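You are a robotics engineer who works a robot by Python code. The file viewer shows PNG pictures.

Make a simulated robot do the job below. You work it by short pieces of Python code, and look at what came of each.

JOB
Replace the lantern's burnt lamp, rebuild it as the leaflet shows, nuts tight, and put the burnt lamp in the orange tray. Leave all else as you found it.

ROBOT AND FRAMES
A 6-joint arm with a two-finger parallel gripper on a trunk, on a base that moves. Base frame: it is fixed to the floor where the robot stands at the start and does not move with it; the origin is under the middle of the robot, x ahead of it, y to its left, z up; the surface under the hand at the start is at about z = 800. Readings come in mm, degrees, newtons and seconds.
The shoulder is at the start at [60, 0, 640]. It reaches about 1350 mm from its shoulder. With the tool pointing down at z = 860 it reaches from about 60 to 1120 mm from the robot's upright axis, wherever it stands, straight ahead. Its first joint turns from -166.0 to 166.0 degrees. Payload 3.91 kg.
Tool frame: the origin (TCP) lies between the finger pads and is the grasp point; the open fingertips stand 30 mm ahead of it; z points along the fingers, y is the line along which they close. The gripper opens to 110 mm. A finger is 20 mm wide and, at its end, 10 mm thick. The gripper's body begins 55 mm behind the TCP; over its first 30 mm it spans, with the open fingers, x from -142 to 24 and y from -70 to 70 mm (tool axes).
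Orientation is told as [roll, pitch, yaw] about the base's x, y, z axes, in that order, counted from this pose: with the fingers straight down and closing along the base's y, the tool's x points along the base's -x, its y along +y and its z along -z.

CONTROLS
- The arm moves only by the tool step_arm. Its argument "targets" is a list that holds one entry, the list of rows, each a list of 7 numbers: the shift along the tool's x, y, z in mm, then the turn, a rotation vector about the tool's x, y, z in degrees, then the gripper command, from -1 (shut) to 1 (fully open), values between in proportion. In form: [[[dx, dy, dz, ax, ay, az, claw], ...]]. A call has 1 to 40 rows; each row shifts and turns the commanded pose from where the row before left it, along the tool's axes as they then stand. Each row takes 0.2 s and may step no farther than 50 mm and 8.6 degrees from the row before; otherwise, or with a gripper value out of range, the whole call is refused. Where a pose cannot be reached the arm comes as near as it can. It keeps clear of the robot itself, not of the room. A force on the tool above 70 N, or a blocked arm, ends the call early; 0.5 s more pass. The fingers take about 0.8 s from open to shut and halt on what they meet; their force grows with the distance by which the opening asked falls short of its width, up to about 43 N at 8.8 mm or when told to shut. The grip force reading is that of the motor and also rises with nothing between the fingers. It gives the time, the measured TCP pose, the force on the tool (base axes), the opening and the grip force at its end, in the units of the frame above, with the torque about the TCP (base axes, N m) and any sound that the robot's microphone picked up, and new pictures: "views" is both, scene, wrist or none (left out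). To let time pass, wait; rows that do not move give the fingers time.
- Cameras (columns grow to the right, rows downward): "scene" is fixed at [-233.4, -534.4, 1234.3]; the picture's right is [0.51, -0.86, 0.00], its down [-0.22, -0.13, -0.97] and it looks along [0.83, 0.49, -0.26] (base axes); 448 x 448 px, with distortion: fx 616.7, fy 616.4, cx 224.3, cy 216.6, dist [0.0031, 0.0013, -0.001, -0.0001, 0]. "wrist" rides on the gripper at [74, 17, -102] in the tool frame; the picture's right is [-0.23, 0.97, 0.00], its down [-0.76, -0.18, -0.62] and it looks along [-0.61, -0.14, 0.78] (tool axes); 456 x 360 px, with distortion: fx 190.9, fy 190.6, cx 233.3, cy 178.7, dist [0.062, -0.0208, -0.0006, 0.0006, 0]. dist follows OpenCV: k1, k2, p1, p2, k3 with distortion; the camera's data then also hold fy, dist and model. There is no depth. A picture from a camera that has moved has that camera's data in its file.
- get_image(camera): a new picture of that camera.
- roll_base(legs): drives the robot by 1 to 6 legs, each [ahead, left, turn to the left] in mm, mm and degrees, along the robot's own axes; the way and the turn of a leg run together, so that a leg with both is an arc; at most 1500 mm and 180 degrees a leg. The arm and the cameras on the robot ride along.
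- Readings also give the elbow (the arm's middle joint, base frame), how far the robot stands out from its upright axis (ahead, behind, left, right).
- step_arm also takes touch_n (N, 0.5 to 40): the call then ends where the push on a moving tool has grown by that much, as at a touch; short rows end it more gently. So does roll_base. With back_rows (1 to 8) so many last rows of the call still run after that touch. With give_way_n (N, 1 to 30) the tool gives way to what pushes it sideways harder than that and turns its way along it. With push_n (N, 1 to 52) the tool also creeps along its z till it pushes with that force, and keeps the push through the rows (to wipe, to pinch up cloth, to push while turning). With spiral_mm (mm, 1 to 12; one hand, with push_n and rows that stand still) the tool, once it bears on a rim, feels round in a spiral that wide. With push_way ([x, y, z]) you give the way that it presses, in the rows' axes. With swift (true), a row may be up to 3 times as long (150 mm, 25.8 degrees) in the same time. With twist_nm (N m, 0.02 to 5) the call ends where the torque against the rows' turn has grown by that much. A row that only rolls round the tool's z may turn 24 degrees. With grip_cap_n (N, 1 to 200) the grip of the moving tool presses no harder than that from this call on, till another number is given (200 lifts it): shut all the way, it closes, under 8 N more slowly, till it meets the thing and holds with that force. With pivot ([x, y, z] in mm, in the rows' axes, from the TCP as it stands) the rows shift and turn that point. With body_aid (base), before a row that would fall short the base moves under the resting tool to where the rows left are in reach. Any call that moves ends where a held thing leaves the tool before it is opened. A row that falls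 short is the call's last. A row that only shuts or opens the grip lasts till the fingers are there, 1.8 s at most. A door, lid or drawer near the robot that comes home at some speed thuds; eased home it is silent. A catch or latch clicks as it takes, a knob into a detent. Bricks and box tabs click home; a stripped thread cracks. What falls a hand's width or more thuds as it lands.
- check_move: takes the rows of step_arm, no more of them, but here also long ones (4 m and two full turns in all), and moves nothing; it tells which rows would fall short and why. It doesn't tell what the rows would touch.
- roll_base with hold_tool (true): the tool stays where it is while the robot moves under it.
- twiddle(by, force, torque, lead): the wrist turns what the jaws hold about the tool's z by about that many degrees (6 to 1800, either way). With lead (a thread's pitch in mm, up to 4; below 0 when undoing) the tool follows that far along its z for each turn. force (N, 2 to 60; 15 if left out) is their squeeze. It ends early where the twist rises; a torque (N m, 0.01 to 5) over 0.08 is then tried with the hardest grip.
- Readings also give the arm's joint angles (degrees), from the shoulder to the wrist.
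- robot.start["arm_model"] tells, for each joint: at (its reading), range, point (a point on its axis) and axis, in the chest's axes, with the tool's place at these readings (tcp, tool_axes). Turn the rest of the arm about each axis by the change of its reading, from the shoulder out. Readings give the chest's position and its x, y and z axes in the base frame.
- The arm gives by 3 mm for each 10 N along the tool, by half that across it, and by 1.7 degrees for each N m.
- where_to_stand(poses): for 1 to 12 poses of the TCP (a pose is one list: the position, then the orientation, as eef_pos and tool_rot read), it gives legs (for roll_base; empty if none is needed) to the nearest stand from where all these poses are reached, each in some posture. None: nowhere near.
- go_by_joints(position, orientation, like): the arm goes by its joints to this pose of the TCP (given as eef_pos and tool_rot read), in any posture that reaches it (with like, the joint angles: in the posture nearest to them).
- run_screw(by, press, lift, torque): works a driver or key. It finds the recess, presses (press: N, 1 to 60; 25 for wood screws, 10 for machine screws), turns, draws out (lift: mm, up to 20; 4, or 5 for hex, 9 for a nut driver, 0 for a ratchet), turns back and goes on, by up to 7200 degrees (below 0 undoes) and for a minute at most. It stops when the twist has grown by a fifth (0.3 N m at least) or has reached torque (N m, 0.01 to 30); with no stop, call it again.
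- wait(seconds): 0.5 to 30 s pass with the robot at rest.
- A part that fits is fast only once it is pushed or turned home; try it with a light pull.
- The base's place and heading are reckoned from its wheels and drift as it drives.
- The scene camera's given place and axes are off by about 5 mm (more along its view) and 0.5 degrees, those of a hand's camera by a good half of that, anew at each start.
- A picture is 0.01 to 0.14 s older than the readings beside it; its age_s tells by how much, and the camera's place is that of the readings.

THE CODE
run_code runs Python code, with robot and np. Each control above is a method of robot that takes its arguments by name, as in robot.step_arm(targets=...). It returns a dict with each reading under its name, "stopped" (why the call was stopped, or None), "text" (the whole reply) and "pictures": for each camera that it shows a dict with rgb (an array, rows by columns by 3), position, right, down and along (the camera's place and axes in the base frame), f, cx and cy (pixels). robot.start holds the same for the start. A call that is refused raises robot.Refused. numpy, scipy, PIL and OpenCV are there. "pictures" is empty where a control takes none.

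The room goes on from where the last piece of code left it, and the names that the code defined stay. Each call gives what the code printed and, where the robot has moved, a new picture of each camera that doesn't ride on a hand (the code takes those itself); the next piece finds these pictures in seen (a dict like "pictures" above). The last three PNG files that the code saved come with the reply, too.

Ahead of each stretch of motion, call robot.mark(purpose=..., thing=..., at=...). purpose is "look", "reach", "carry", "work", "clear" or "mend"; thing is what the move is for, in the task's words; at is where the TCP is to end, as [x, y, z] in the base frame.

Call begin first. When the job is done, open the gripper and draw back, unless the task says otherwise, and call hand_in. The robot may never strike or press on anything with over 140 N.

Request:
begin()

```text
The code runs in /workdir/runs/start0.
clock: 0.0
eef_pos: [546.5, 36.3, 1025.4]
tool_rot: [0.0, 0.1, 0.0]
contact_force: [-0.1, 0.3, -0.2]
torque: [0.04, -0.01, -0.04]
finger_gap: 110.1
gripper_force: 0.0
joint angles: [-4.2, -10.6, 0.0, 105.3, 0.0, 85.2, 4.2]
elbow: [-2.9, -2.8, 1230.6]
robot x, y, heading: [-0.4, -1.0, -0.0]
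stands out: [691.0, 305.0, 305.0, 305.0]
chest position: [60.8, 0.5, 639.5]
chest axes: [[1.0, 0.0, -0.0021], [0.0, 1.0, -0.0001], [0.0021, 0.0001, 1.0]]
at 0 s; pictures: scene
```

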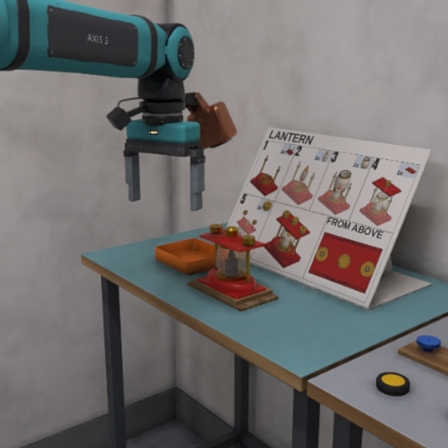

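```python
from PIL import Image
import cv2
print(robot.start.keys())
print(robot.start['arm_model'])
def save(p,name,scale=2,box=None):
    im=Image.fromarray(p['rgb'])
    if box: im=im.crop(box)
    im=im.resize((int(im.width*scale),int(im.height*scale)),Image.BICUBIC); im.save(name)
s=robot.get_image(camera='scene'); print(s.keys(), s['text'])
S0=s['pictures']['scene']
w=robot.get_image(camera='wrist'); W0=w['pictures']['wrist']
print({k:v for k,v in W0.items() if k!='rgb'})
print({k:v for k,v in S0.items() if k!='rgb'})
save(S0,'s.png',2.5); save(W0,'w.png',2.5); save(S0,'s2.png',4.5,(210,115,440,315))
```

```text
dict_keys(['stopped', 'text', 'clock', 'eef_pos', 'tool_rot', 'contact_force', 'torque', 'finger_gap', 'gripper_force', 'joint angles', 'elbow', 'robot x, y, heading', 'stands out', 'chest position', 'chest axes', 'pictures', 'arm_model'])
{'at': [-4.23, -10.58, 0.0, 105.34, -0.01, 85.18, 4.23], 'range': [[-164.0, 164.0], [-84.0, 118.0], [0.0, 0.0], [2.0, 147.0], [-164.0, 164.0], [-115.0, 115.0], [-172.0, 172.0]], 'point': [[-1.0, 0.0, -149.3], [-1.4, -0.1, 0.7], [-34.3, -2.5, 175.4], [-65.9, -4.8, 591.7], [111.9, 8.4, 623.7], [481.8, 35.7, 593.6], [482.0, 35.7, 523.6]], 'axis': [[0.0021, 0.0001, -1.0], [-0.0738, 0.9973, -0.0001], [0.0, 0.0, 0.0], [-0.0738, 0.9973, -0.0001], [0.994, 0.0736, -0.0808], [-0.0738, 0.9973, -0.0003], [0.0032, 0.0, -1.0]], 'slides': [False, False, False, False, False, False, False], 'tcp': [482.4, 35.7, 388.6], 'tool_axes': [[-1.0, -0.0001, -0.0032], [-0.0001, 1.0, 0.0], [0.0032, 0.0, -1.0]]}
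dict_keys(['stopped', 'text', 'taken', 'pictures']) taken
{'position': array([ 474.1,   53.7, 1128.3]), 'right': array([ 2.266e-01,  9.740e-01, -9.000e-04]), 'down': array([ 0.7624, -0.1768,  0.6224]), 'along': array([ 0.6061, -0.1418, -0.7827]), 'f': 190.9, 'cx': 233.3, 'cy': 178.7, 'fy': 190.6, 'dist': array([ 0.062 , -0.0208, -0.0006,  0.0006,  0.    ]), 'model': 'radial', 'age_s': 0.101}
{'position': array([-233.4, -534.4, 1234.3]), 'right': array([ 0.5075, -0.8617,  0.    ]), 'down': array([-0.2245, -0.1322, -0.9655]), 'along': array([ 0.8319,  0.49  , -0.2605]), 'f': 616.7, 'cx': 224.3, 'cy': 216.6, 'fy': 616.4, 'dist': array([ 0.0031,  0.0013, -0.001 , -0.0001,  0.    ]), 'model': 'radial', 'age_s': 0.098}
at 0 s; pictures: s.png, w.png, s2.png
```

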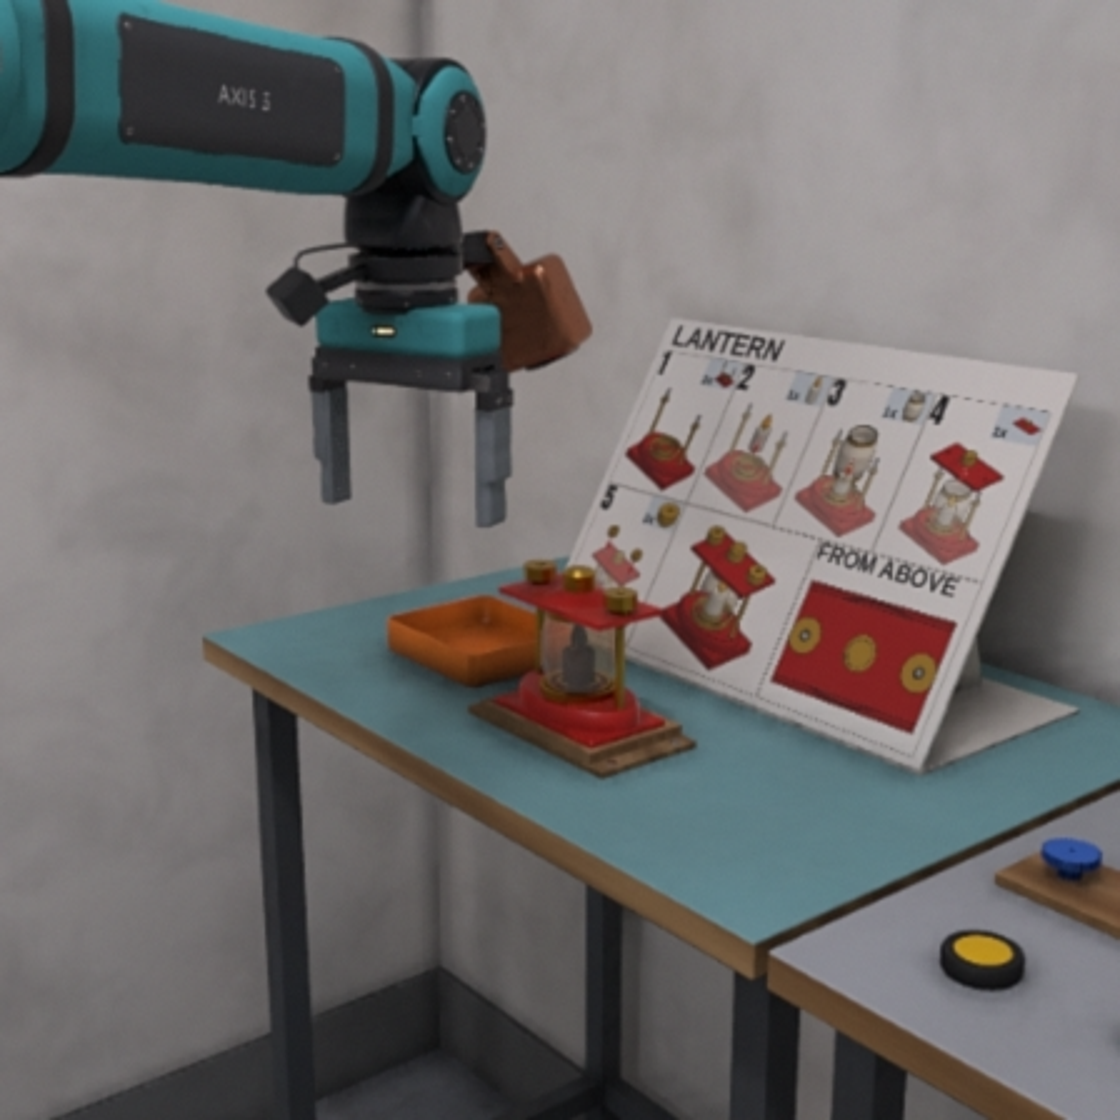

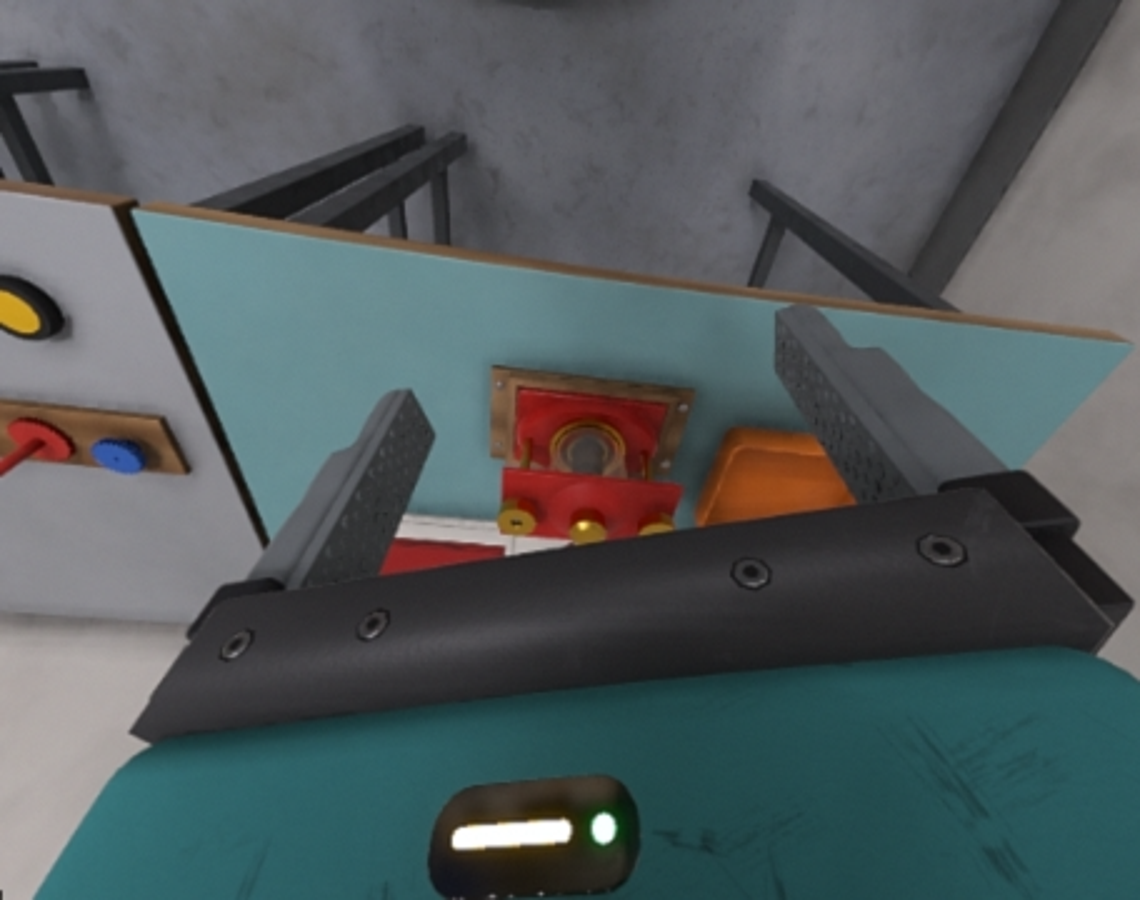

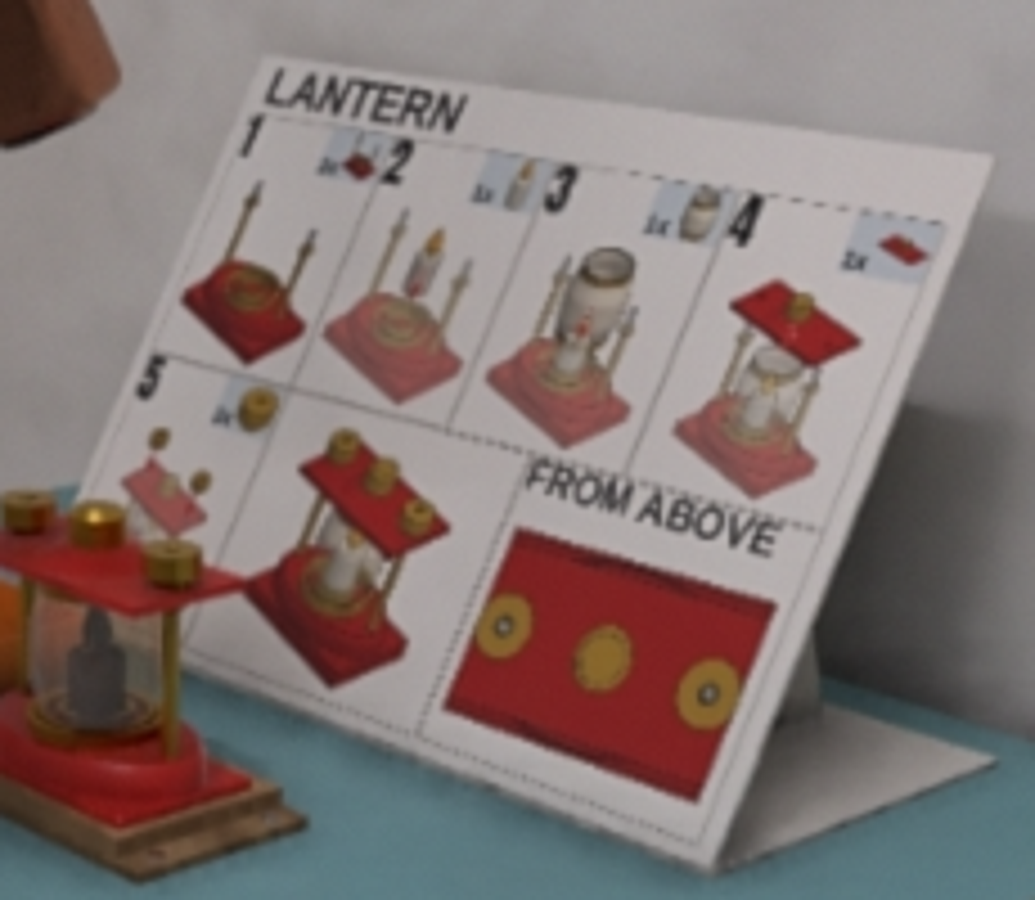

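```python
def shot(cam,n=6):
    ps=[robot.get_image(camera=cam)['pictures'][cam] for _ in range(n)]
    p=dict(ps[-1]); p['rgb']=np.clip(np.mean([q['rgb'].astype(float) for q in ps],0)+.5,0,255).astype(np.uint8); return p
def K(p): return np.array([[p['f'],0,p['cx']],[0,p['fy'],p['cy']],[0,0,1.]])
def Rm(p): return np.array([p['right'],p['down'],p['along']],float)
def ray(p,u,v):
    x=cv2.undistortPoints(np.array([[[u,v]]],float),K(p),np.array(p['dist'],float))[0,0]
    d=Rm(p).T@np.array([x[0],x[1],1]); return np.array(p['position'],float),d/np.linalg.norm(d)
def onz(p,u,v,z):
    o,d=ray(p,u,v); return o+d*(z-o[2])/d[2]
def proj(p,P):
    P=np.atleast_2d(np.array(P,float)); c=(P-np.array(p['position']))@Rm(p).T
    return cv2.projectPoints(c,np.zeros(3),np.zeros(3),K(p),np.array(p['dist'],float))[0][:,0]
def tri(*obs):
    A=np.zeros((3,3));b=np.zeros(3);rs=[ray(*o) for o in obs]
    for o,d in rs:
        M=np.eye(3)-np.outer(d,d);A+=M;b+=M@o
    X=np.linalg.solve(A,b)
    return X,[round(float(np.linalg.norm(np.cross(X-o,d))),2) for o,d in rs]
from PIL import ImageDraw
def zoom(p,name,box,sc,pts=None,step=10,gain=1.0):
    rgb=np.clip(p['rgb'].astype(float)*gain,0,255).astype(np.uint8)
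    im=Image.fromarray(rgb).crop(box); im=im.resize((im.width*sc,im.height*sc),Image.BICUBIC)
    d=ImageDraw.Draw(im)
    for u in range((box[0]//step+1)*step,box[2],step):
        x=(u-box[0]+.5)*sc; d.line([x,0,x,8],fill='yellow'); d.text((x+2,8),str(u),fill='yellow')
    for v in range((box[1]//step+1)*step,box[3],step):
        y=(v-box[1]+.5)*sc; d.line([0,y,8,y],fill='yellow'); d.text((10,y-5),str(v),fill='yellow')
    if pts is not None:
        for u,v in proj(p,pts):
            x=(u-box[0]+.5)*sc;y=(v-box[1]+.5)*sc; d.ellipse([x-1,y-1,x+1,y+1],fill='cyan')
    im.save(name)
np.set_printoptions(precision=2,suppress=True)
S0=shot('scene',12);W0=shot('wrist',12)
zoom(S0,'a.png',(150,210,290,320),8,gain=1.4); zoom(W0,'b.png',(185,135,345,235),7,gain=1.4)
zoom(S0,'c.png',(230,125,430,265),6,gain=1.4)
```

```text
at 0 s; pictures: a.png, b.png, c.png
```

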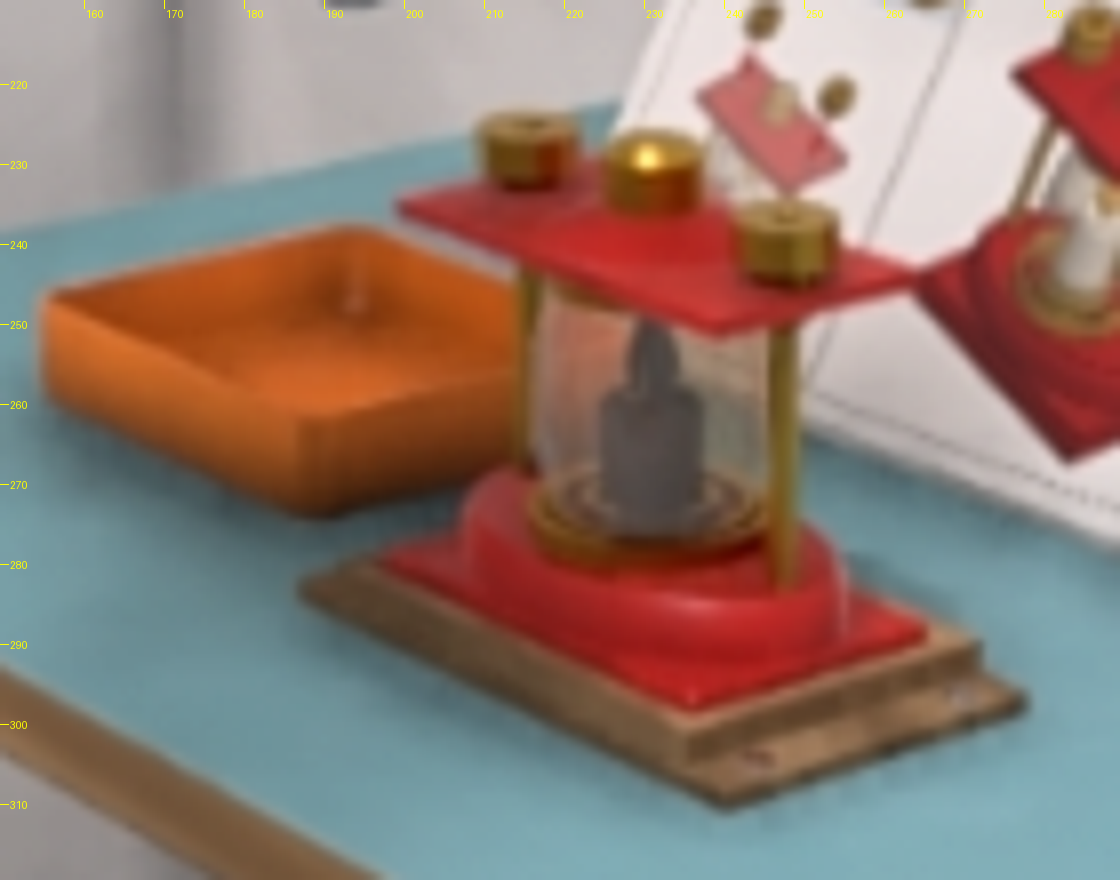

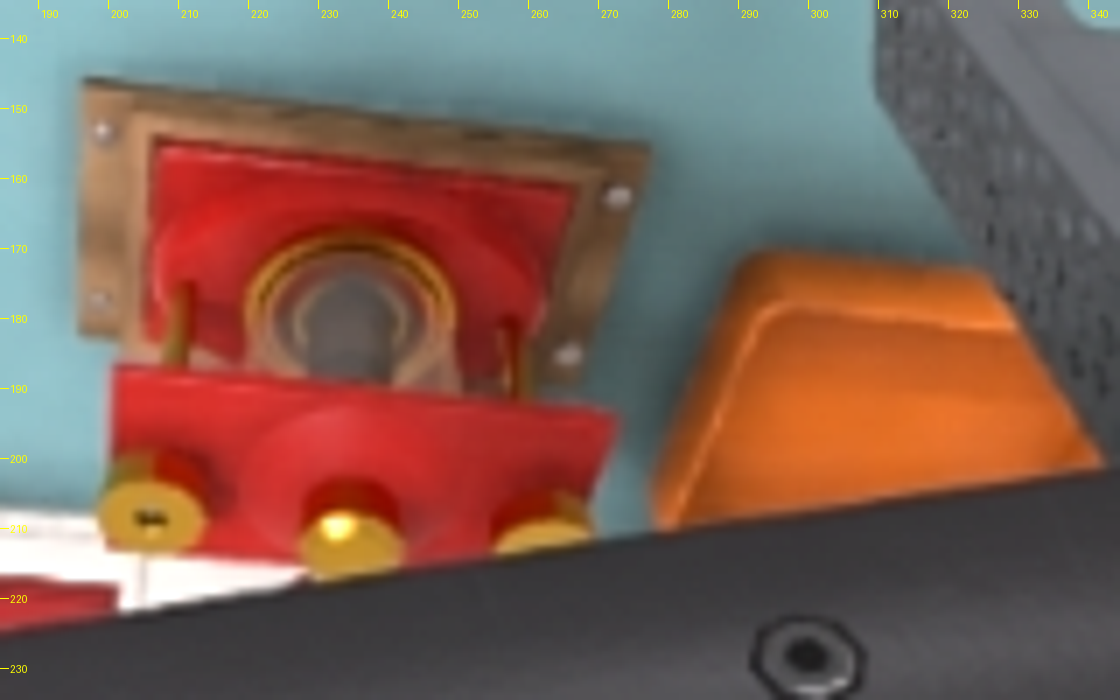

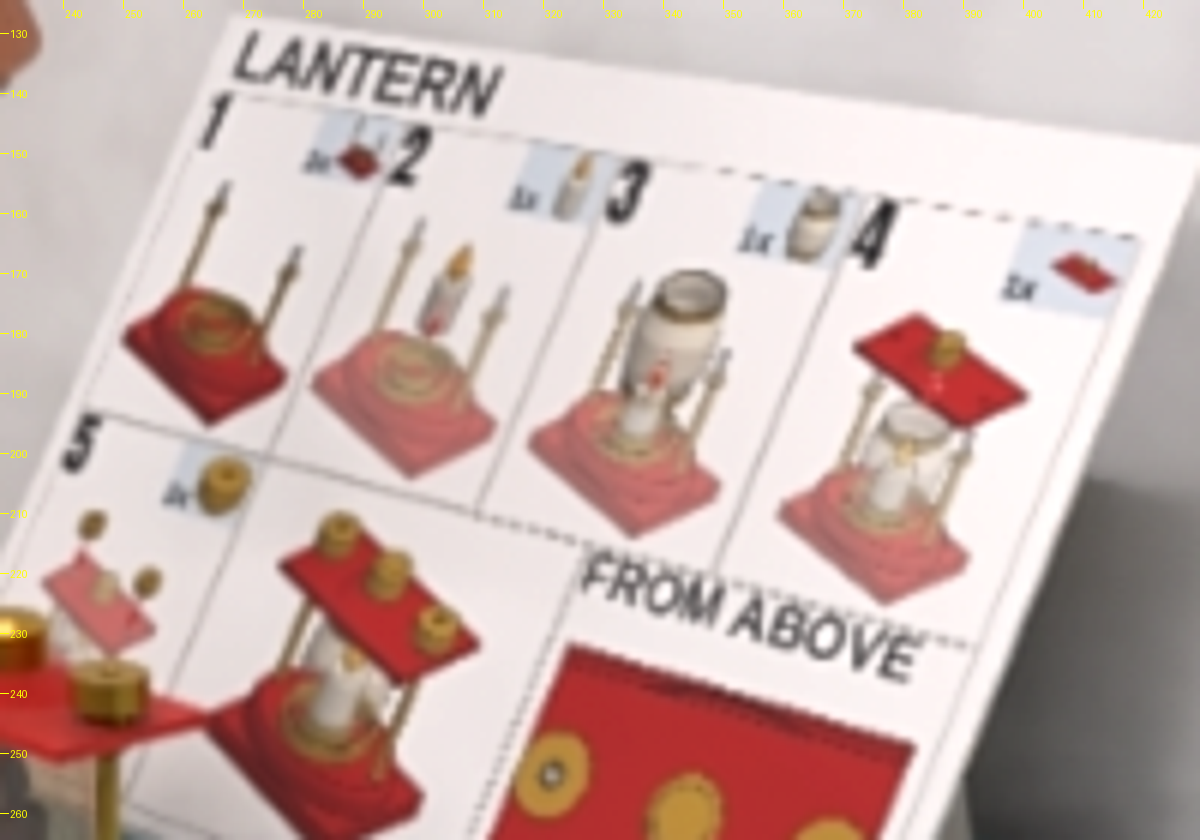

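```python
def Z(box,sc): return lambda x,y:(box[0]+x/sc-.5,box[1]+y/sc-.5)
a=Z((150,210),8); b=Z((185,135),7)
for n,pa,pb in [('nutR',(787,213),(151,518)),('knob',(654,148),(350,545)),('nutL',(528,122),(545,555)),('roof near R',(716,328),(113,367)),('roof near L',(397,205),(616,412)),
 ('board nearR',(731,803),(82,78)),('board farR',(1027,700),(79,335)),('board nearL',(298,590),(652,146)),('base nearR',(692,705),(158,145)),('screw nearR',(757,760),(103,131)),('screw farR',(960,693),(100,299)),('tray nearR top',(305,420),(775,305))]:
    print(n,*tri((S0,*a(*pa)),(W0,*b(*pb))))
print('table corner',tri((S0,755/2.5,945/2.5),(W0,135/2.5,210/2.5)),tri((S0,204/2.5,640/2.5),(W0,1130/2.5,345/2.5)))
print('wheel',tri((S0,982/2.5,948/2.5),(W0,5/2.5,312/2.5)),'blue',tri((S0,1072/2.5,852/2.5),(W0,117/2.5,458/2.5)))
for n,uv in [('leaf R foot',(920,768)),('leaf back',(1078,710)),('leaf foot mid',(640,665)),('tray L',(388,650)),('tray near',(475,685)),('table far',(1119,712)),('table far2',(560,560))]:
    print(n,onz(S0,uv[0]/2.5,uv[1]/2.5,800))
zoom(W0,'b.png',(0,0,228,260),4,gain=1.3,step=20)
zoom(S0,'a.png',(300,240,448,448),5,gain=1.3,step=20)
```

```text
nutR [687.02 -40.88 917.22] [0.33, 0.33]
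knob [702.33   2.27 921.57] [0.25, 0.25]
nutL [719.23  45.57 917.82] [0.4, 0.4]
roof near R [654.89 -41.26 899.87] [0.62, 0.62]
roof near L [695.    67.28 900.05] [0.15, 0.15]
board nearR [633.16 -57.08 799.9 ] [0.22, 0.22]
board farR [717.78 -88.25 801.04] [1.03, 1.03]
board nearL [690.16  93.72 800.33] [0.08, 0.08]
base nearR [649.91 -38.74 813.38] [0.7, 0.7]
screw nearR [647.92 -55.54 804.25] [0.05, 0.05]
screw farR [704.61 -76.69 804.11] [0.24, 0.24]
tray nearR top [734.56 120.43 825.72] [0.38, 0.38]
table corner (array([ 485.81, -236.74,  793.43]), [0.34, 0.34]) (array([735.56, 410.15, 788.45]), [1.69, 1.69])
wheel (array([ 519.16, -354.01,  810.31]), [1.6, 1.6]) blue (array([ 638.35, -372.71,  819.67]), [0.9, 0.9])
leaf R foot [ 756.22 -243.35  800.  ]
leaf back [ 926.04 -313.26  800.  ]
leaf foot mid [846.25  24.84 800.  ]
tray L [770.34 228.76 800.  ]
tray near [736.69 117.01 800.  ]
table far [ 937.63 -341.28  800.  ]
table far2 [1089.74  245.85  800.  ]
at 0 s; pictures: b.png, a.png
```

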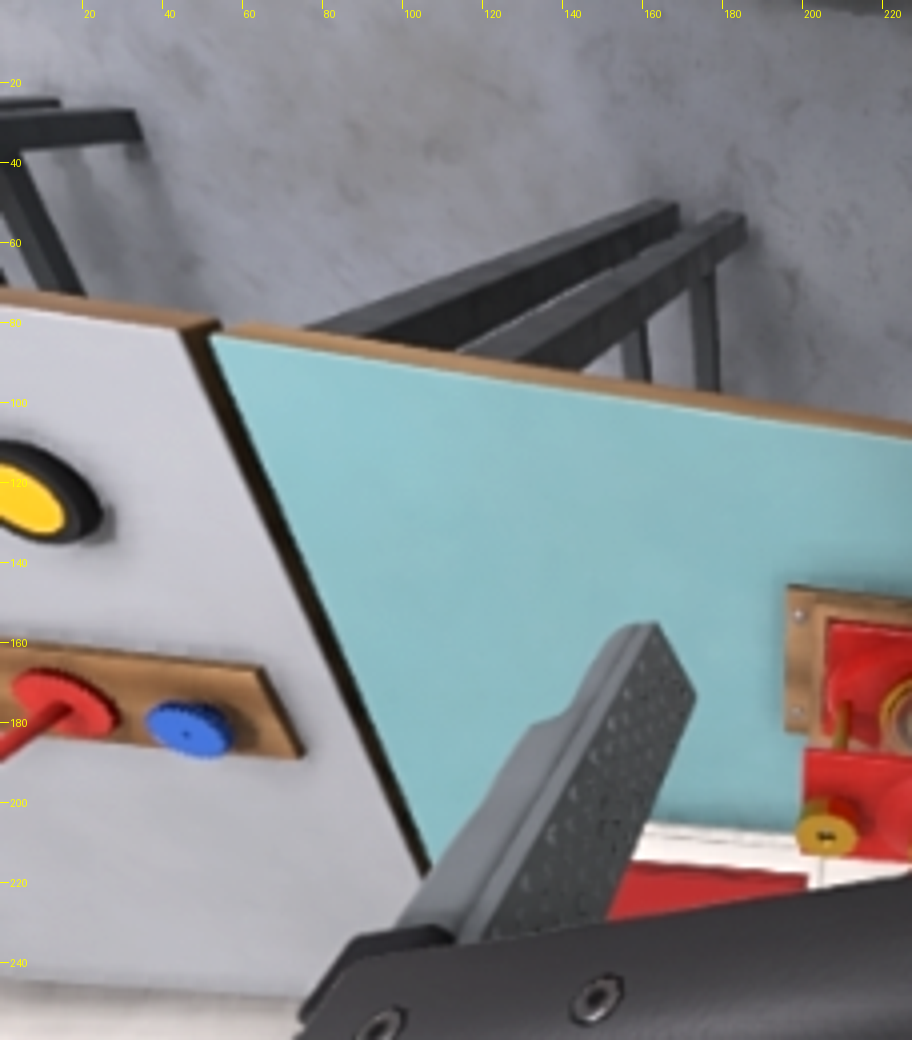

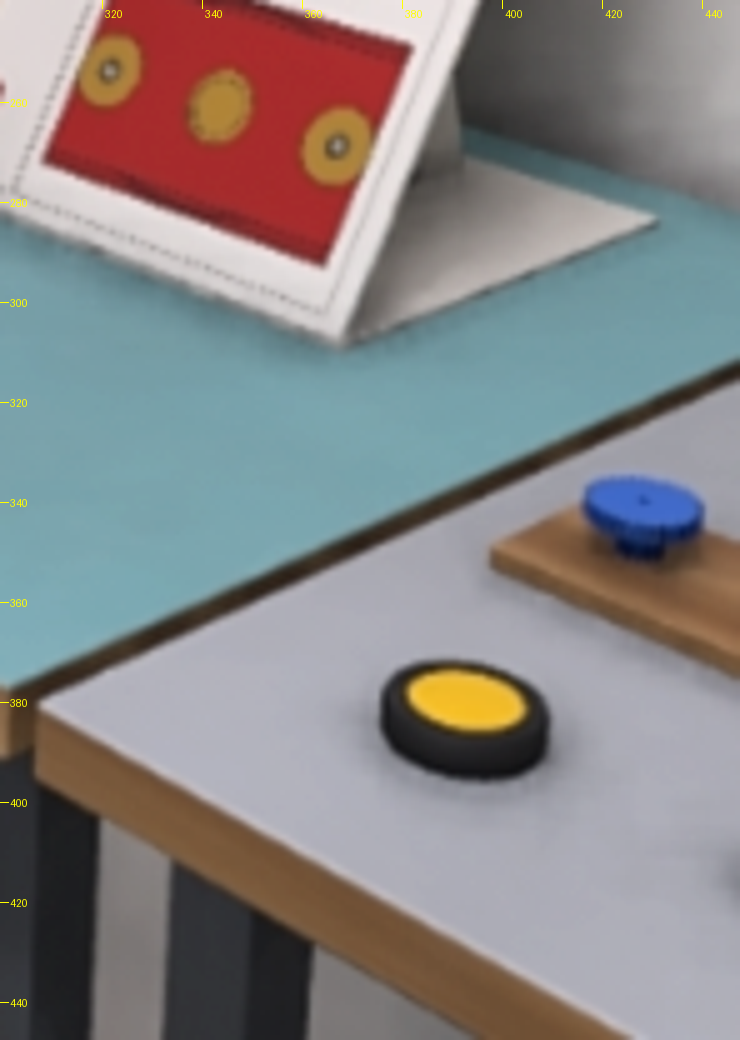

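```python
from scipy.spatial.transform import Rotation as Ro, Slerp
R0=np.diag([-1.,1,-1])
def Rot(rpy): return Ro.from_euler('xyz',rpy,degrees=True).as_matrix()@R0
st={'r':robot.start,'g':1.0}
def G(mm): return float(np.clip(mm/55-1,-1,1))
def show(r):
    print({k:r.get(k) for k in ['clock','stopped','eef_pos','tool_rot','contact_force','torque','finger_gap','gripper_force']}, 'J',r['joint angles'])
    known=('clock','eef_pos','tool_rot','contact_force','torque','finger_gap','gripper_force','joint angles','elbow','robot x','stands out','chest ')
    for l in r['text'].split('\n'):
        if l.strip() and not l.startswith(known): print('  >',l)
def do(rows,**kw):
    r=robot.step_arm(targets=[[list(map(float,x)) for x in rows]],**kw); st['r']=r; st['g']=float(rows[-1][6]); show(r); return r
def pos(): return np.array(st['r']['eef_pos'],float)
def plan(pts,rpy=None,g=None,v=40,w=8,rad=25,rot_span=(0,1),g_span=(0,1)):
    """flowing path through waypoints (rounded corners), eased at both ends"""
    p0=pos(); Ra=Rot(st['r']['tool_rot']); Rb=Ra if rpy is None else Rot(rpy)
    P=[p0]+[np.array(p,float) for p in pts]; C=[P[0]]
    for i in range(1,len(P)-1):
        l1=np.linalg.norm(P[i]-P[i-1]);l2=np.linalg.norm(P[i+1]-P[i]); r_=min(rad,l1/2,l2/2)
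        A=P[i]+(P[i-1]-P[i])*r_/max(l1,1e-9);B=P[i]+(P[i+1]-P[i])*r_/max(l2,1e-9)
        for t in np.linspace(0,1,9): C.append((1-t)**2*A+2*t*(1-t)*P[i]+t*t*B)
    C.append(P[-1]); C=np.array(C); s=np.r_[0,np.cumsum(np.linalg.norm(np.diff(C,axis=0),axis=1))+1e-9]; L=s[-1]
    rv=Ro.from_matrix(Ra.T@Rb).as_rotvec(); g0=st['g']; g1=g0 if g is None else g
    for n in range(1,200):
        wts=np.minimum(1,np.minimum(np.arange(1,n+1),np.arange(n,0,-1))/2.5); f=np.r_[0,np.cumsum(wts)]/wts.sum()
        fr=np.clip((f-rot_span[0])/(rot_span[1]-rot_span[0]),0,1)
        if np.diff(f).max()*L<=v and np.diff(fr).max()*np.degrees(np.linalg.norm(rv))<=w: break
    fg=np.clip((f-g_span[0])/(g_span[1]-g_span[0]),0,1)
    rows=[];pp=p0;Rp=Ra
    for i in range(1,n+1):
        p=np.array([np.interp(f[i]*L,s,C[:,k]) for k in range(3)]); R=Ra@Ro.from_rotvec(rv*fr[i]).as_matrix()
        rows.append([*(Rp.T@(p-pp)),*Ro.from_matrix(Rp.T@R).as_rotvec(degrees=True),g0+(g1-g0)*fg[i]]); pp=p;Rp=R
    return rows
def go(pts,rpy=None,g=None,v=40,w=8,rad=25,rot_span=(0,1),g_span=(0,1),**kw):
    rows=plan(pts,rpy,g,v,w,rad,rot_span,g_span)
    for i in range(0,len(rows),40):
        r=do(rows[i:i+40],**kw)
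        if r['stopped']: break
    return r
YAW=-20.5
U=np.array([np.cos(np.radians(YAW)),np.sin(np.radians(YAW)),0]);V=np.array([-U[1],U[0],0])
robot.mark(purpose='reach',thing='right nut',at=[687,-41,936])
go([[687,-41,1010]],[0,0,YAW])
W1=shot('wrist'); save(W1,'w.png',2.5)
```

```text
{'clock': 2.4, 'stopped': None, 'eef_pos': [687.3, -43.7, 1011.2], 'tool_rot': [0.0, 0.1, -20.4], 'contact_force': [0.7, -0.2, 0.2], 'torque': [0.0, -0.01, 0.01], 'finger_gap': 110.1, 'gripper_force': 0.1} J [4.0, 2.9, 0.0, 93.0, 0.0, 83.9, 16.5]
  > joints allow a turn about the tool's z of: [150.0, -180.0]
at 2 s; pictures: scene, w.png
```

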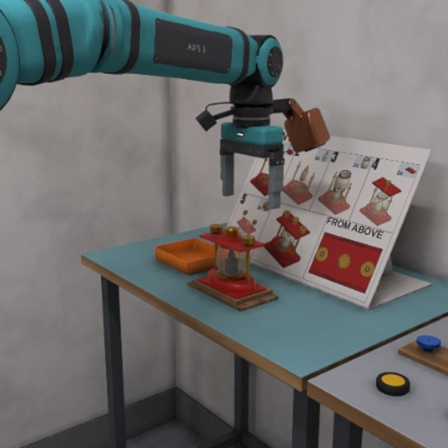

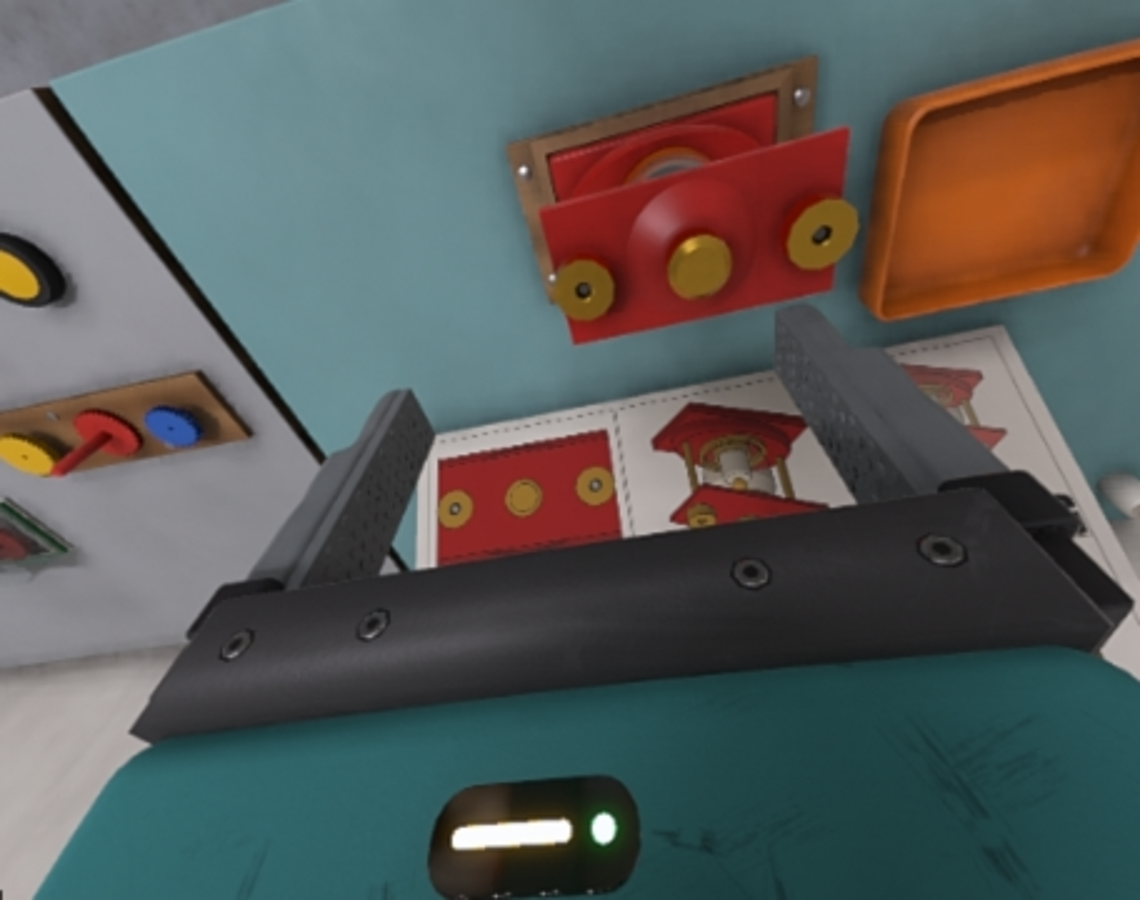

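```python
zoom(W1,'a.png',(376,150,456,260),9,gain=1.3)
zoom(W1,'b.png',(195,15,355,150),7,gain=1.5)
print(onz(W1,448,197,800))
S1=shot('scene'); zoom(S1,'c.png',(190,80,340,260),6,gain=1.3)
for n,uv in [('leaf L foot',(1003,326)),('leaf foot',(440,435))]: print(n,onz(W1,uv[0]/2.5,uv[1]/2.5,800))
for n,uv in [('tray',(910,115)),('tray',(880,318)),('tray',(1125,270))]: print(n,onz(W1,uv[0]/2.5,uv[1]/2.5,826))
print({k:v for k,v in W1.items() if k!='rgb'}); print(st['r']['text'])
```

```text
[1131.68  219.41  800.  ]
leaf L foot [902.67 155.61 800.  ]
leaf foot [ 757.1  -230.55  800.  ]
tray [731.83 117.38 826.  ]
tray [832.06  82.54 826.  ]
tray [879.25 202.76 826.  ]
{'position': array([ 625. ,   -0.6, 1114.2]), 'right': array([ 0.55,  0.83, -0.  ]), 'down': array([ 0.65, -0.43,  0.62]), 'along': array([ 0.52, -0.35, -0.78]), 'f': 190.9, 'cx': 233.3, 'cy': 178.7, 'fy': 190.6, 'dist': array([ 0.06, -0.02, -0.  ,  0.  ,  0.  ]), 'model': 'radial', 'age_s': 0.108}
clock: 2.4
eef_pos: [687.3, -43.7, 1011.2]
tool_rot: [0.0, 0.1, -20.4]
contact_force: [0.7, -0.2, 0.2]
torque: [0.0, -0.01, 0.01]
finger_gap: 110.1
gripper_force: 0.1
joint angles: [4.0, 2.9, 0.0, 93.0, 0.0, 83.9, 16.5]
elbow: [134.1, -6.4, 1229.5]
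joints allow a turn about the tool's z of: [150.0, -180.0]
robot x, y, heading: [-0.4, -1.0, -0.0]
stands out: [823.0, 305.0, 305.0, 305.0]
chest position: [63.3, 0.1, 639.2]
chest axes: [[1.0, 0.0, -0.0032], [0.0, 1.0, 0.0001], [0.0032, -0.0001, 1.0]]
at 2 s; pictures: a.png, b.png, c.png
```

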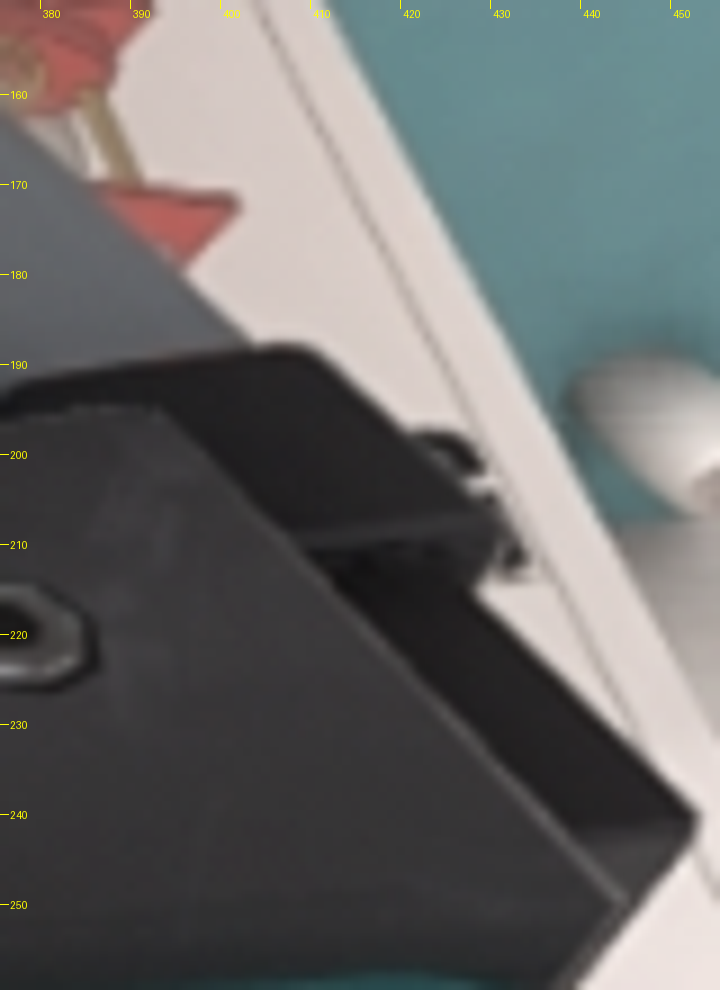

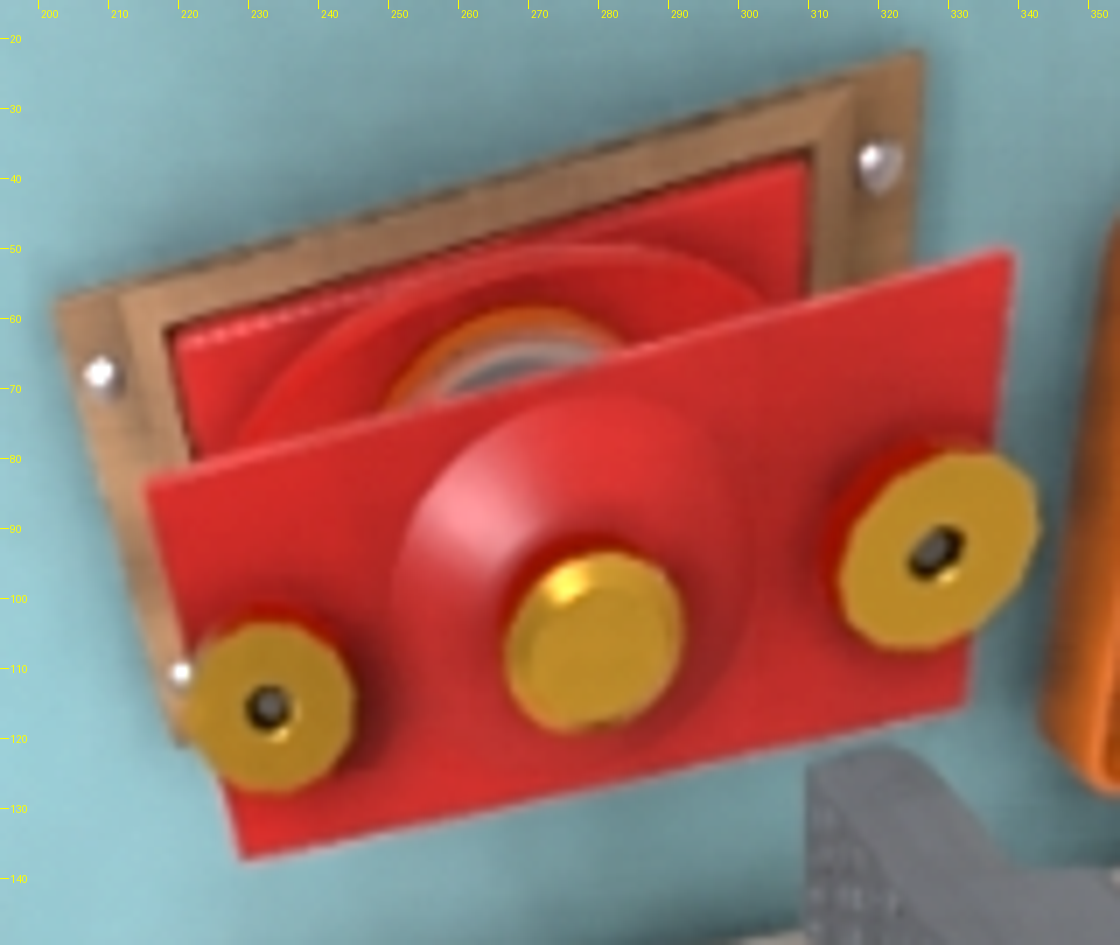

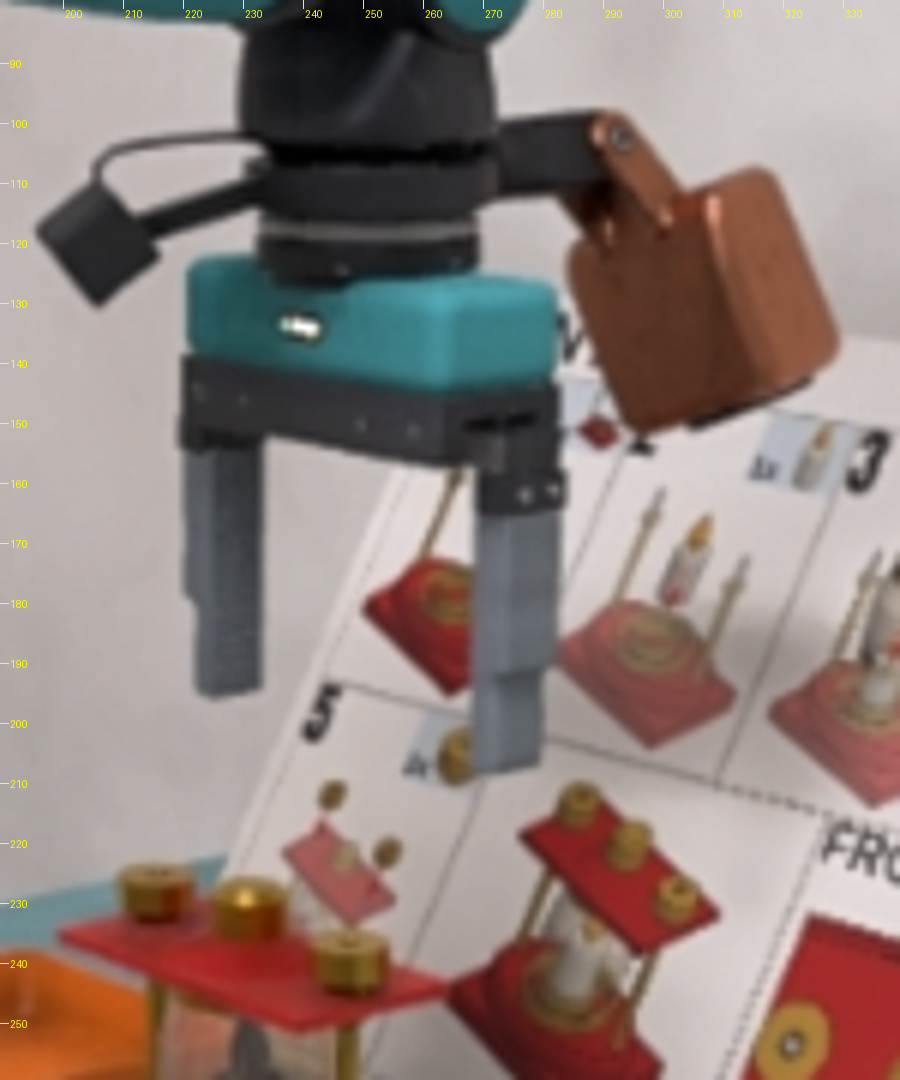

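```python
for uv in [(438.5,193),(445,188.5),(452,189.5),(442,199)]: print(onz(W1,*uv,800))
c=Z((195,15),7)
for n,pa,pb,pc in [('nutR',(787,213),(151,518),(270,709)),('knob',(654,148),(350,545),(594,645)),('nutL',(528,122),None,(938,553)),('roof near R',(716,328),(113,367),(146,487)),('roof near L',(397,205),(616,412),(1015,251)),('roof far R',(916,272),None,(242,861)),
 ('board nearR',(731,803),(82,78),(54,302)),('board nearL',(298,590),(652,146),(923,52)),('base nearR',(692,705),(158,145),(174,340)),('screw nearR',(757,760),(103,131),(103,376))]:
    o=[(S0,*a(*pa)),(W1,*c(*pc))]+([(W0,*b(*pb))] if pb else [])
    print(n,*tri(*o), tri(*o[1:]) if pb else '')
def contour(p,box,maskf,sc=8):
    im=cv2.resize(p['rgb'][box[1]:box[3],box[0]:box[2]].astype(np.float32),None,fx=sc,fy=sc,interpolation=cv2.INTER_CUBIC)
    m=maskf(im).astype(np.uint8); cs,_=cv2.findContours(m,cv2.RETR_EXTERNAL,cv2.CHAIN_APPROX_NONE)
    c_=max(cs,key=cv2.contourArea)[:,0].astype(float); return (c_+.5)/sc-.5+np.array(box[:2])
def circ(P):
    P=np.array(P)[:,:2];A=np.c_[2*P,np.ones(len(P))];x=np.linalg.lstsq(A,(P**2).sum(1),rcond=None)[0];r=np.sqrt(x[2]+x[0]**2+x[1]**2)
    return x[:2],round(r,2),round(np.std(np.linalg.norm(P-x[:2],axis=1)),2)
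print(W1['rgb'][122,233],W1['rgb'][95,233])
gold=lambda im:(im[...,1]-im[...,2]>33)&(im[...,0]>im[...,1])
for n,box,z in [('R',(218,98,250,132),917.3),('K',(262,88,297,123),921.5),('L',(310,74,346,112),917.3)]:
    cc=contour(W1,box,gold); print(n,circ([onz(W1,u,v,z) for u,v in cc[::5]]))
print([onz(W1,*c(*q),901) for q in [(146,487),(1015,251),(968,706),(242,861)]])
zoom(W1,'a.png',(0,130,120,270),7,gain=1.3)
```

```text
[1106.84  203.15  800.  ]
[1098.91  214.34  800.  ]
[1110.09  226.14  800.  ]
[1131.97  208.88  800.  ]
nutR [685.84 -41.15 917.69] [0.37, 0.68, 0.9] (array([684.69, -40.48, 919.82]), [0.51, 0.51])
knob [701.98   2.17 921.7 ] [0.3, 0.18, 0.29] (array([701.94,   2.27, 921.55]), [0.19, 0.19])
nutL [718.5   45.57 917.71] [0.09, 0.09] 
roof near R [654.14 -41.64 900.27] [0.69, 0.64, 0.89] (array([653.69, -41.34, 902.07]), [0.5, 0.5])
roof near L [695.27  67.71 900.  ] [0.34, 0.65, 0.43] (array([695.01,  67.8 , 900.26]), [0.52, 0.52])
roof far R [708.89 -62.7  901.25] [0.94, 0.94] 
board nearR [632.11 -57.09 800.51] [0.69, 0.85, 0.68] (array([631.32, -56.12, 803.17]), [0.31, 0.31])
board nearL [689.41  93.78 800.86] [0.6, 0.76, 0.3] (array([688.44,  93.6 , 802.98]), [0.16, 0.16])
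base nearR [648.9  -38.99 813.98] [0.64, 0.69, 1.13] (array([648.08, -38.4 , 817.56]), [0.37, 0.37])
screw nearR [646.79 -55.72 804.9 ] [0.45, 0.79, 0.83] (array([645.98, -54.87, 807.57]), [0.49, 0.49])
[115  83  23] [127  27  24]
R (array([685.39, -41.69]), np.float64(12.45), np.float64(0.31))
K (array([701.62,   1.95]), np.float64(12.12), np.float64(0.17))
L (array([718.71,  45.43]), np.float64(12.54), np.float64(0.15))
[array([653.69, -42.03, 901.  ]), array([695.01,  68.07, 901.  ]), array([751.96,  46.91, 901.  ]), array([709.64, -63.59, 901.  ])]
at 2 s; pictures: a.png
```

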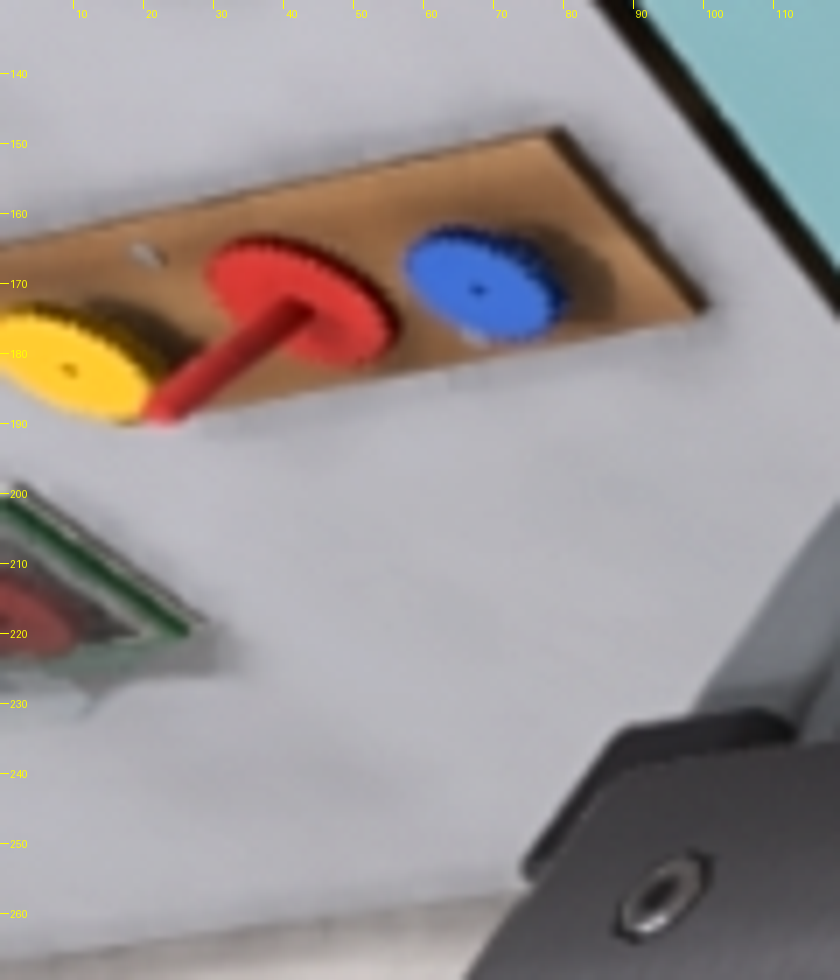

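```python
def tool2base(P,r=None):
    r=r or st['r']; return np.array(r['eef_pos'])+np.atleast_2d(P)@Rot(r['tool_rot']).T
def fingers(gap):
    P=[]
    for s_ in (-1,1):
        for x in (-10,10):
            for z in np.arange(-20,30.1,2): P.append([x,s_*gap/2,z])
        for x in np.arange(-10,10.1,1): P.append([x,s_*gap/2,30])
        for y in np.arange(0,10.1,1): P.append([10,s_*(gap/2+y),30])
    return np.array(P)
r1=st['r']
F=tool2base(fingers(110.1))
zoom(W1,'a.png',(100,140,190,240),10,F,gain=1.5); zoom(W1,'b.png',(300,110,400,210),10,F,gain=1.5); zoom(S1,'c.png',(205,140,295,220),11,F,gain=1.3)
Rt=Rot(r1['tool_rot']); print(Rt.T@(W1['position']-pos()), Rm(W1)@Rt)
```

```text
[  73.6    18.68 -102.87] [[-0.23  0.97  0.  ]
 [-0.76 -0.18 -0.62]
 [-0.61 -0.14  0.78]]
at 2 s; pictures: a.png, b.png, c.png
```

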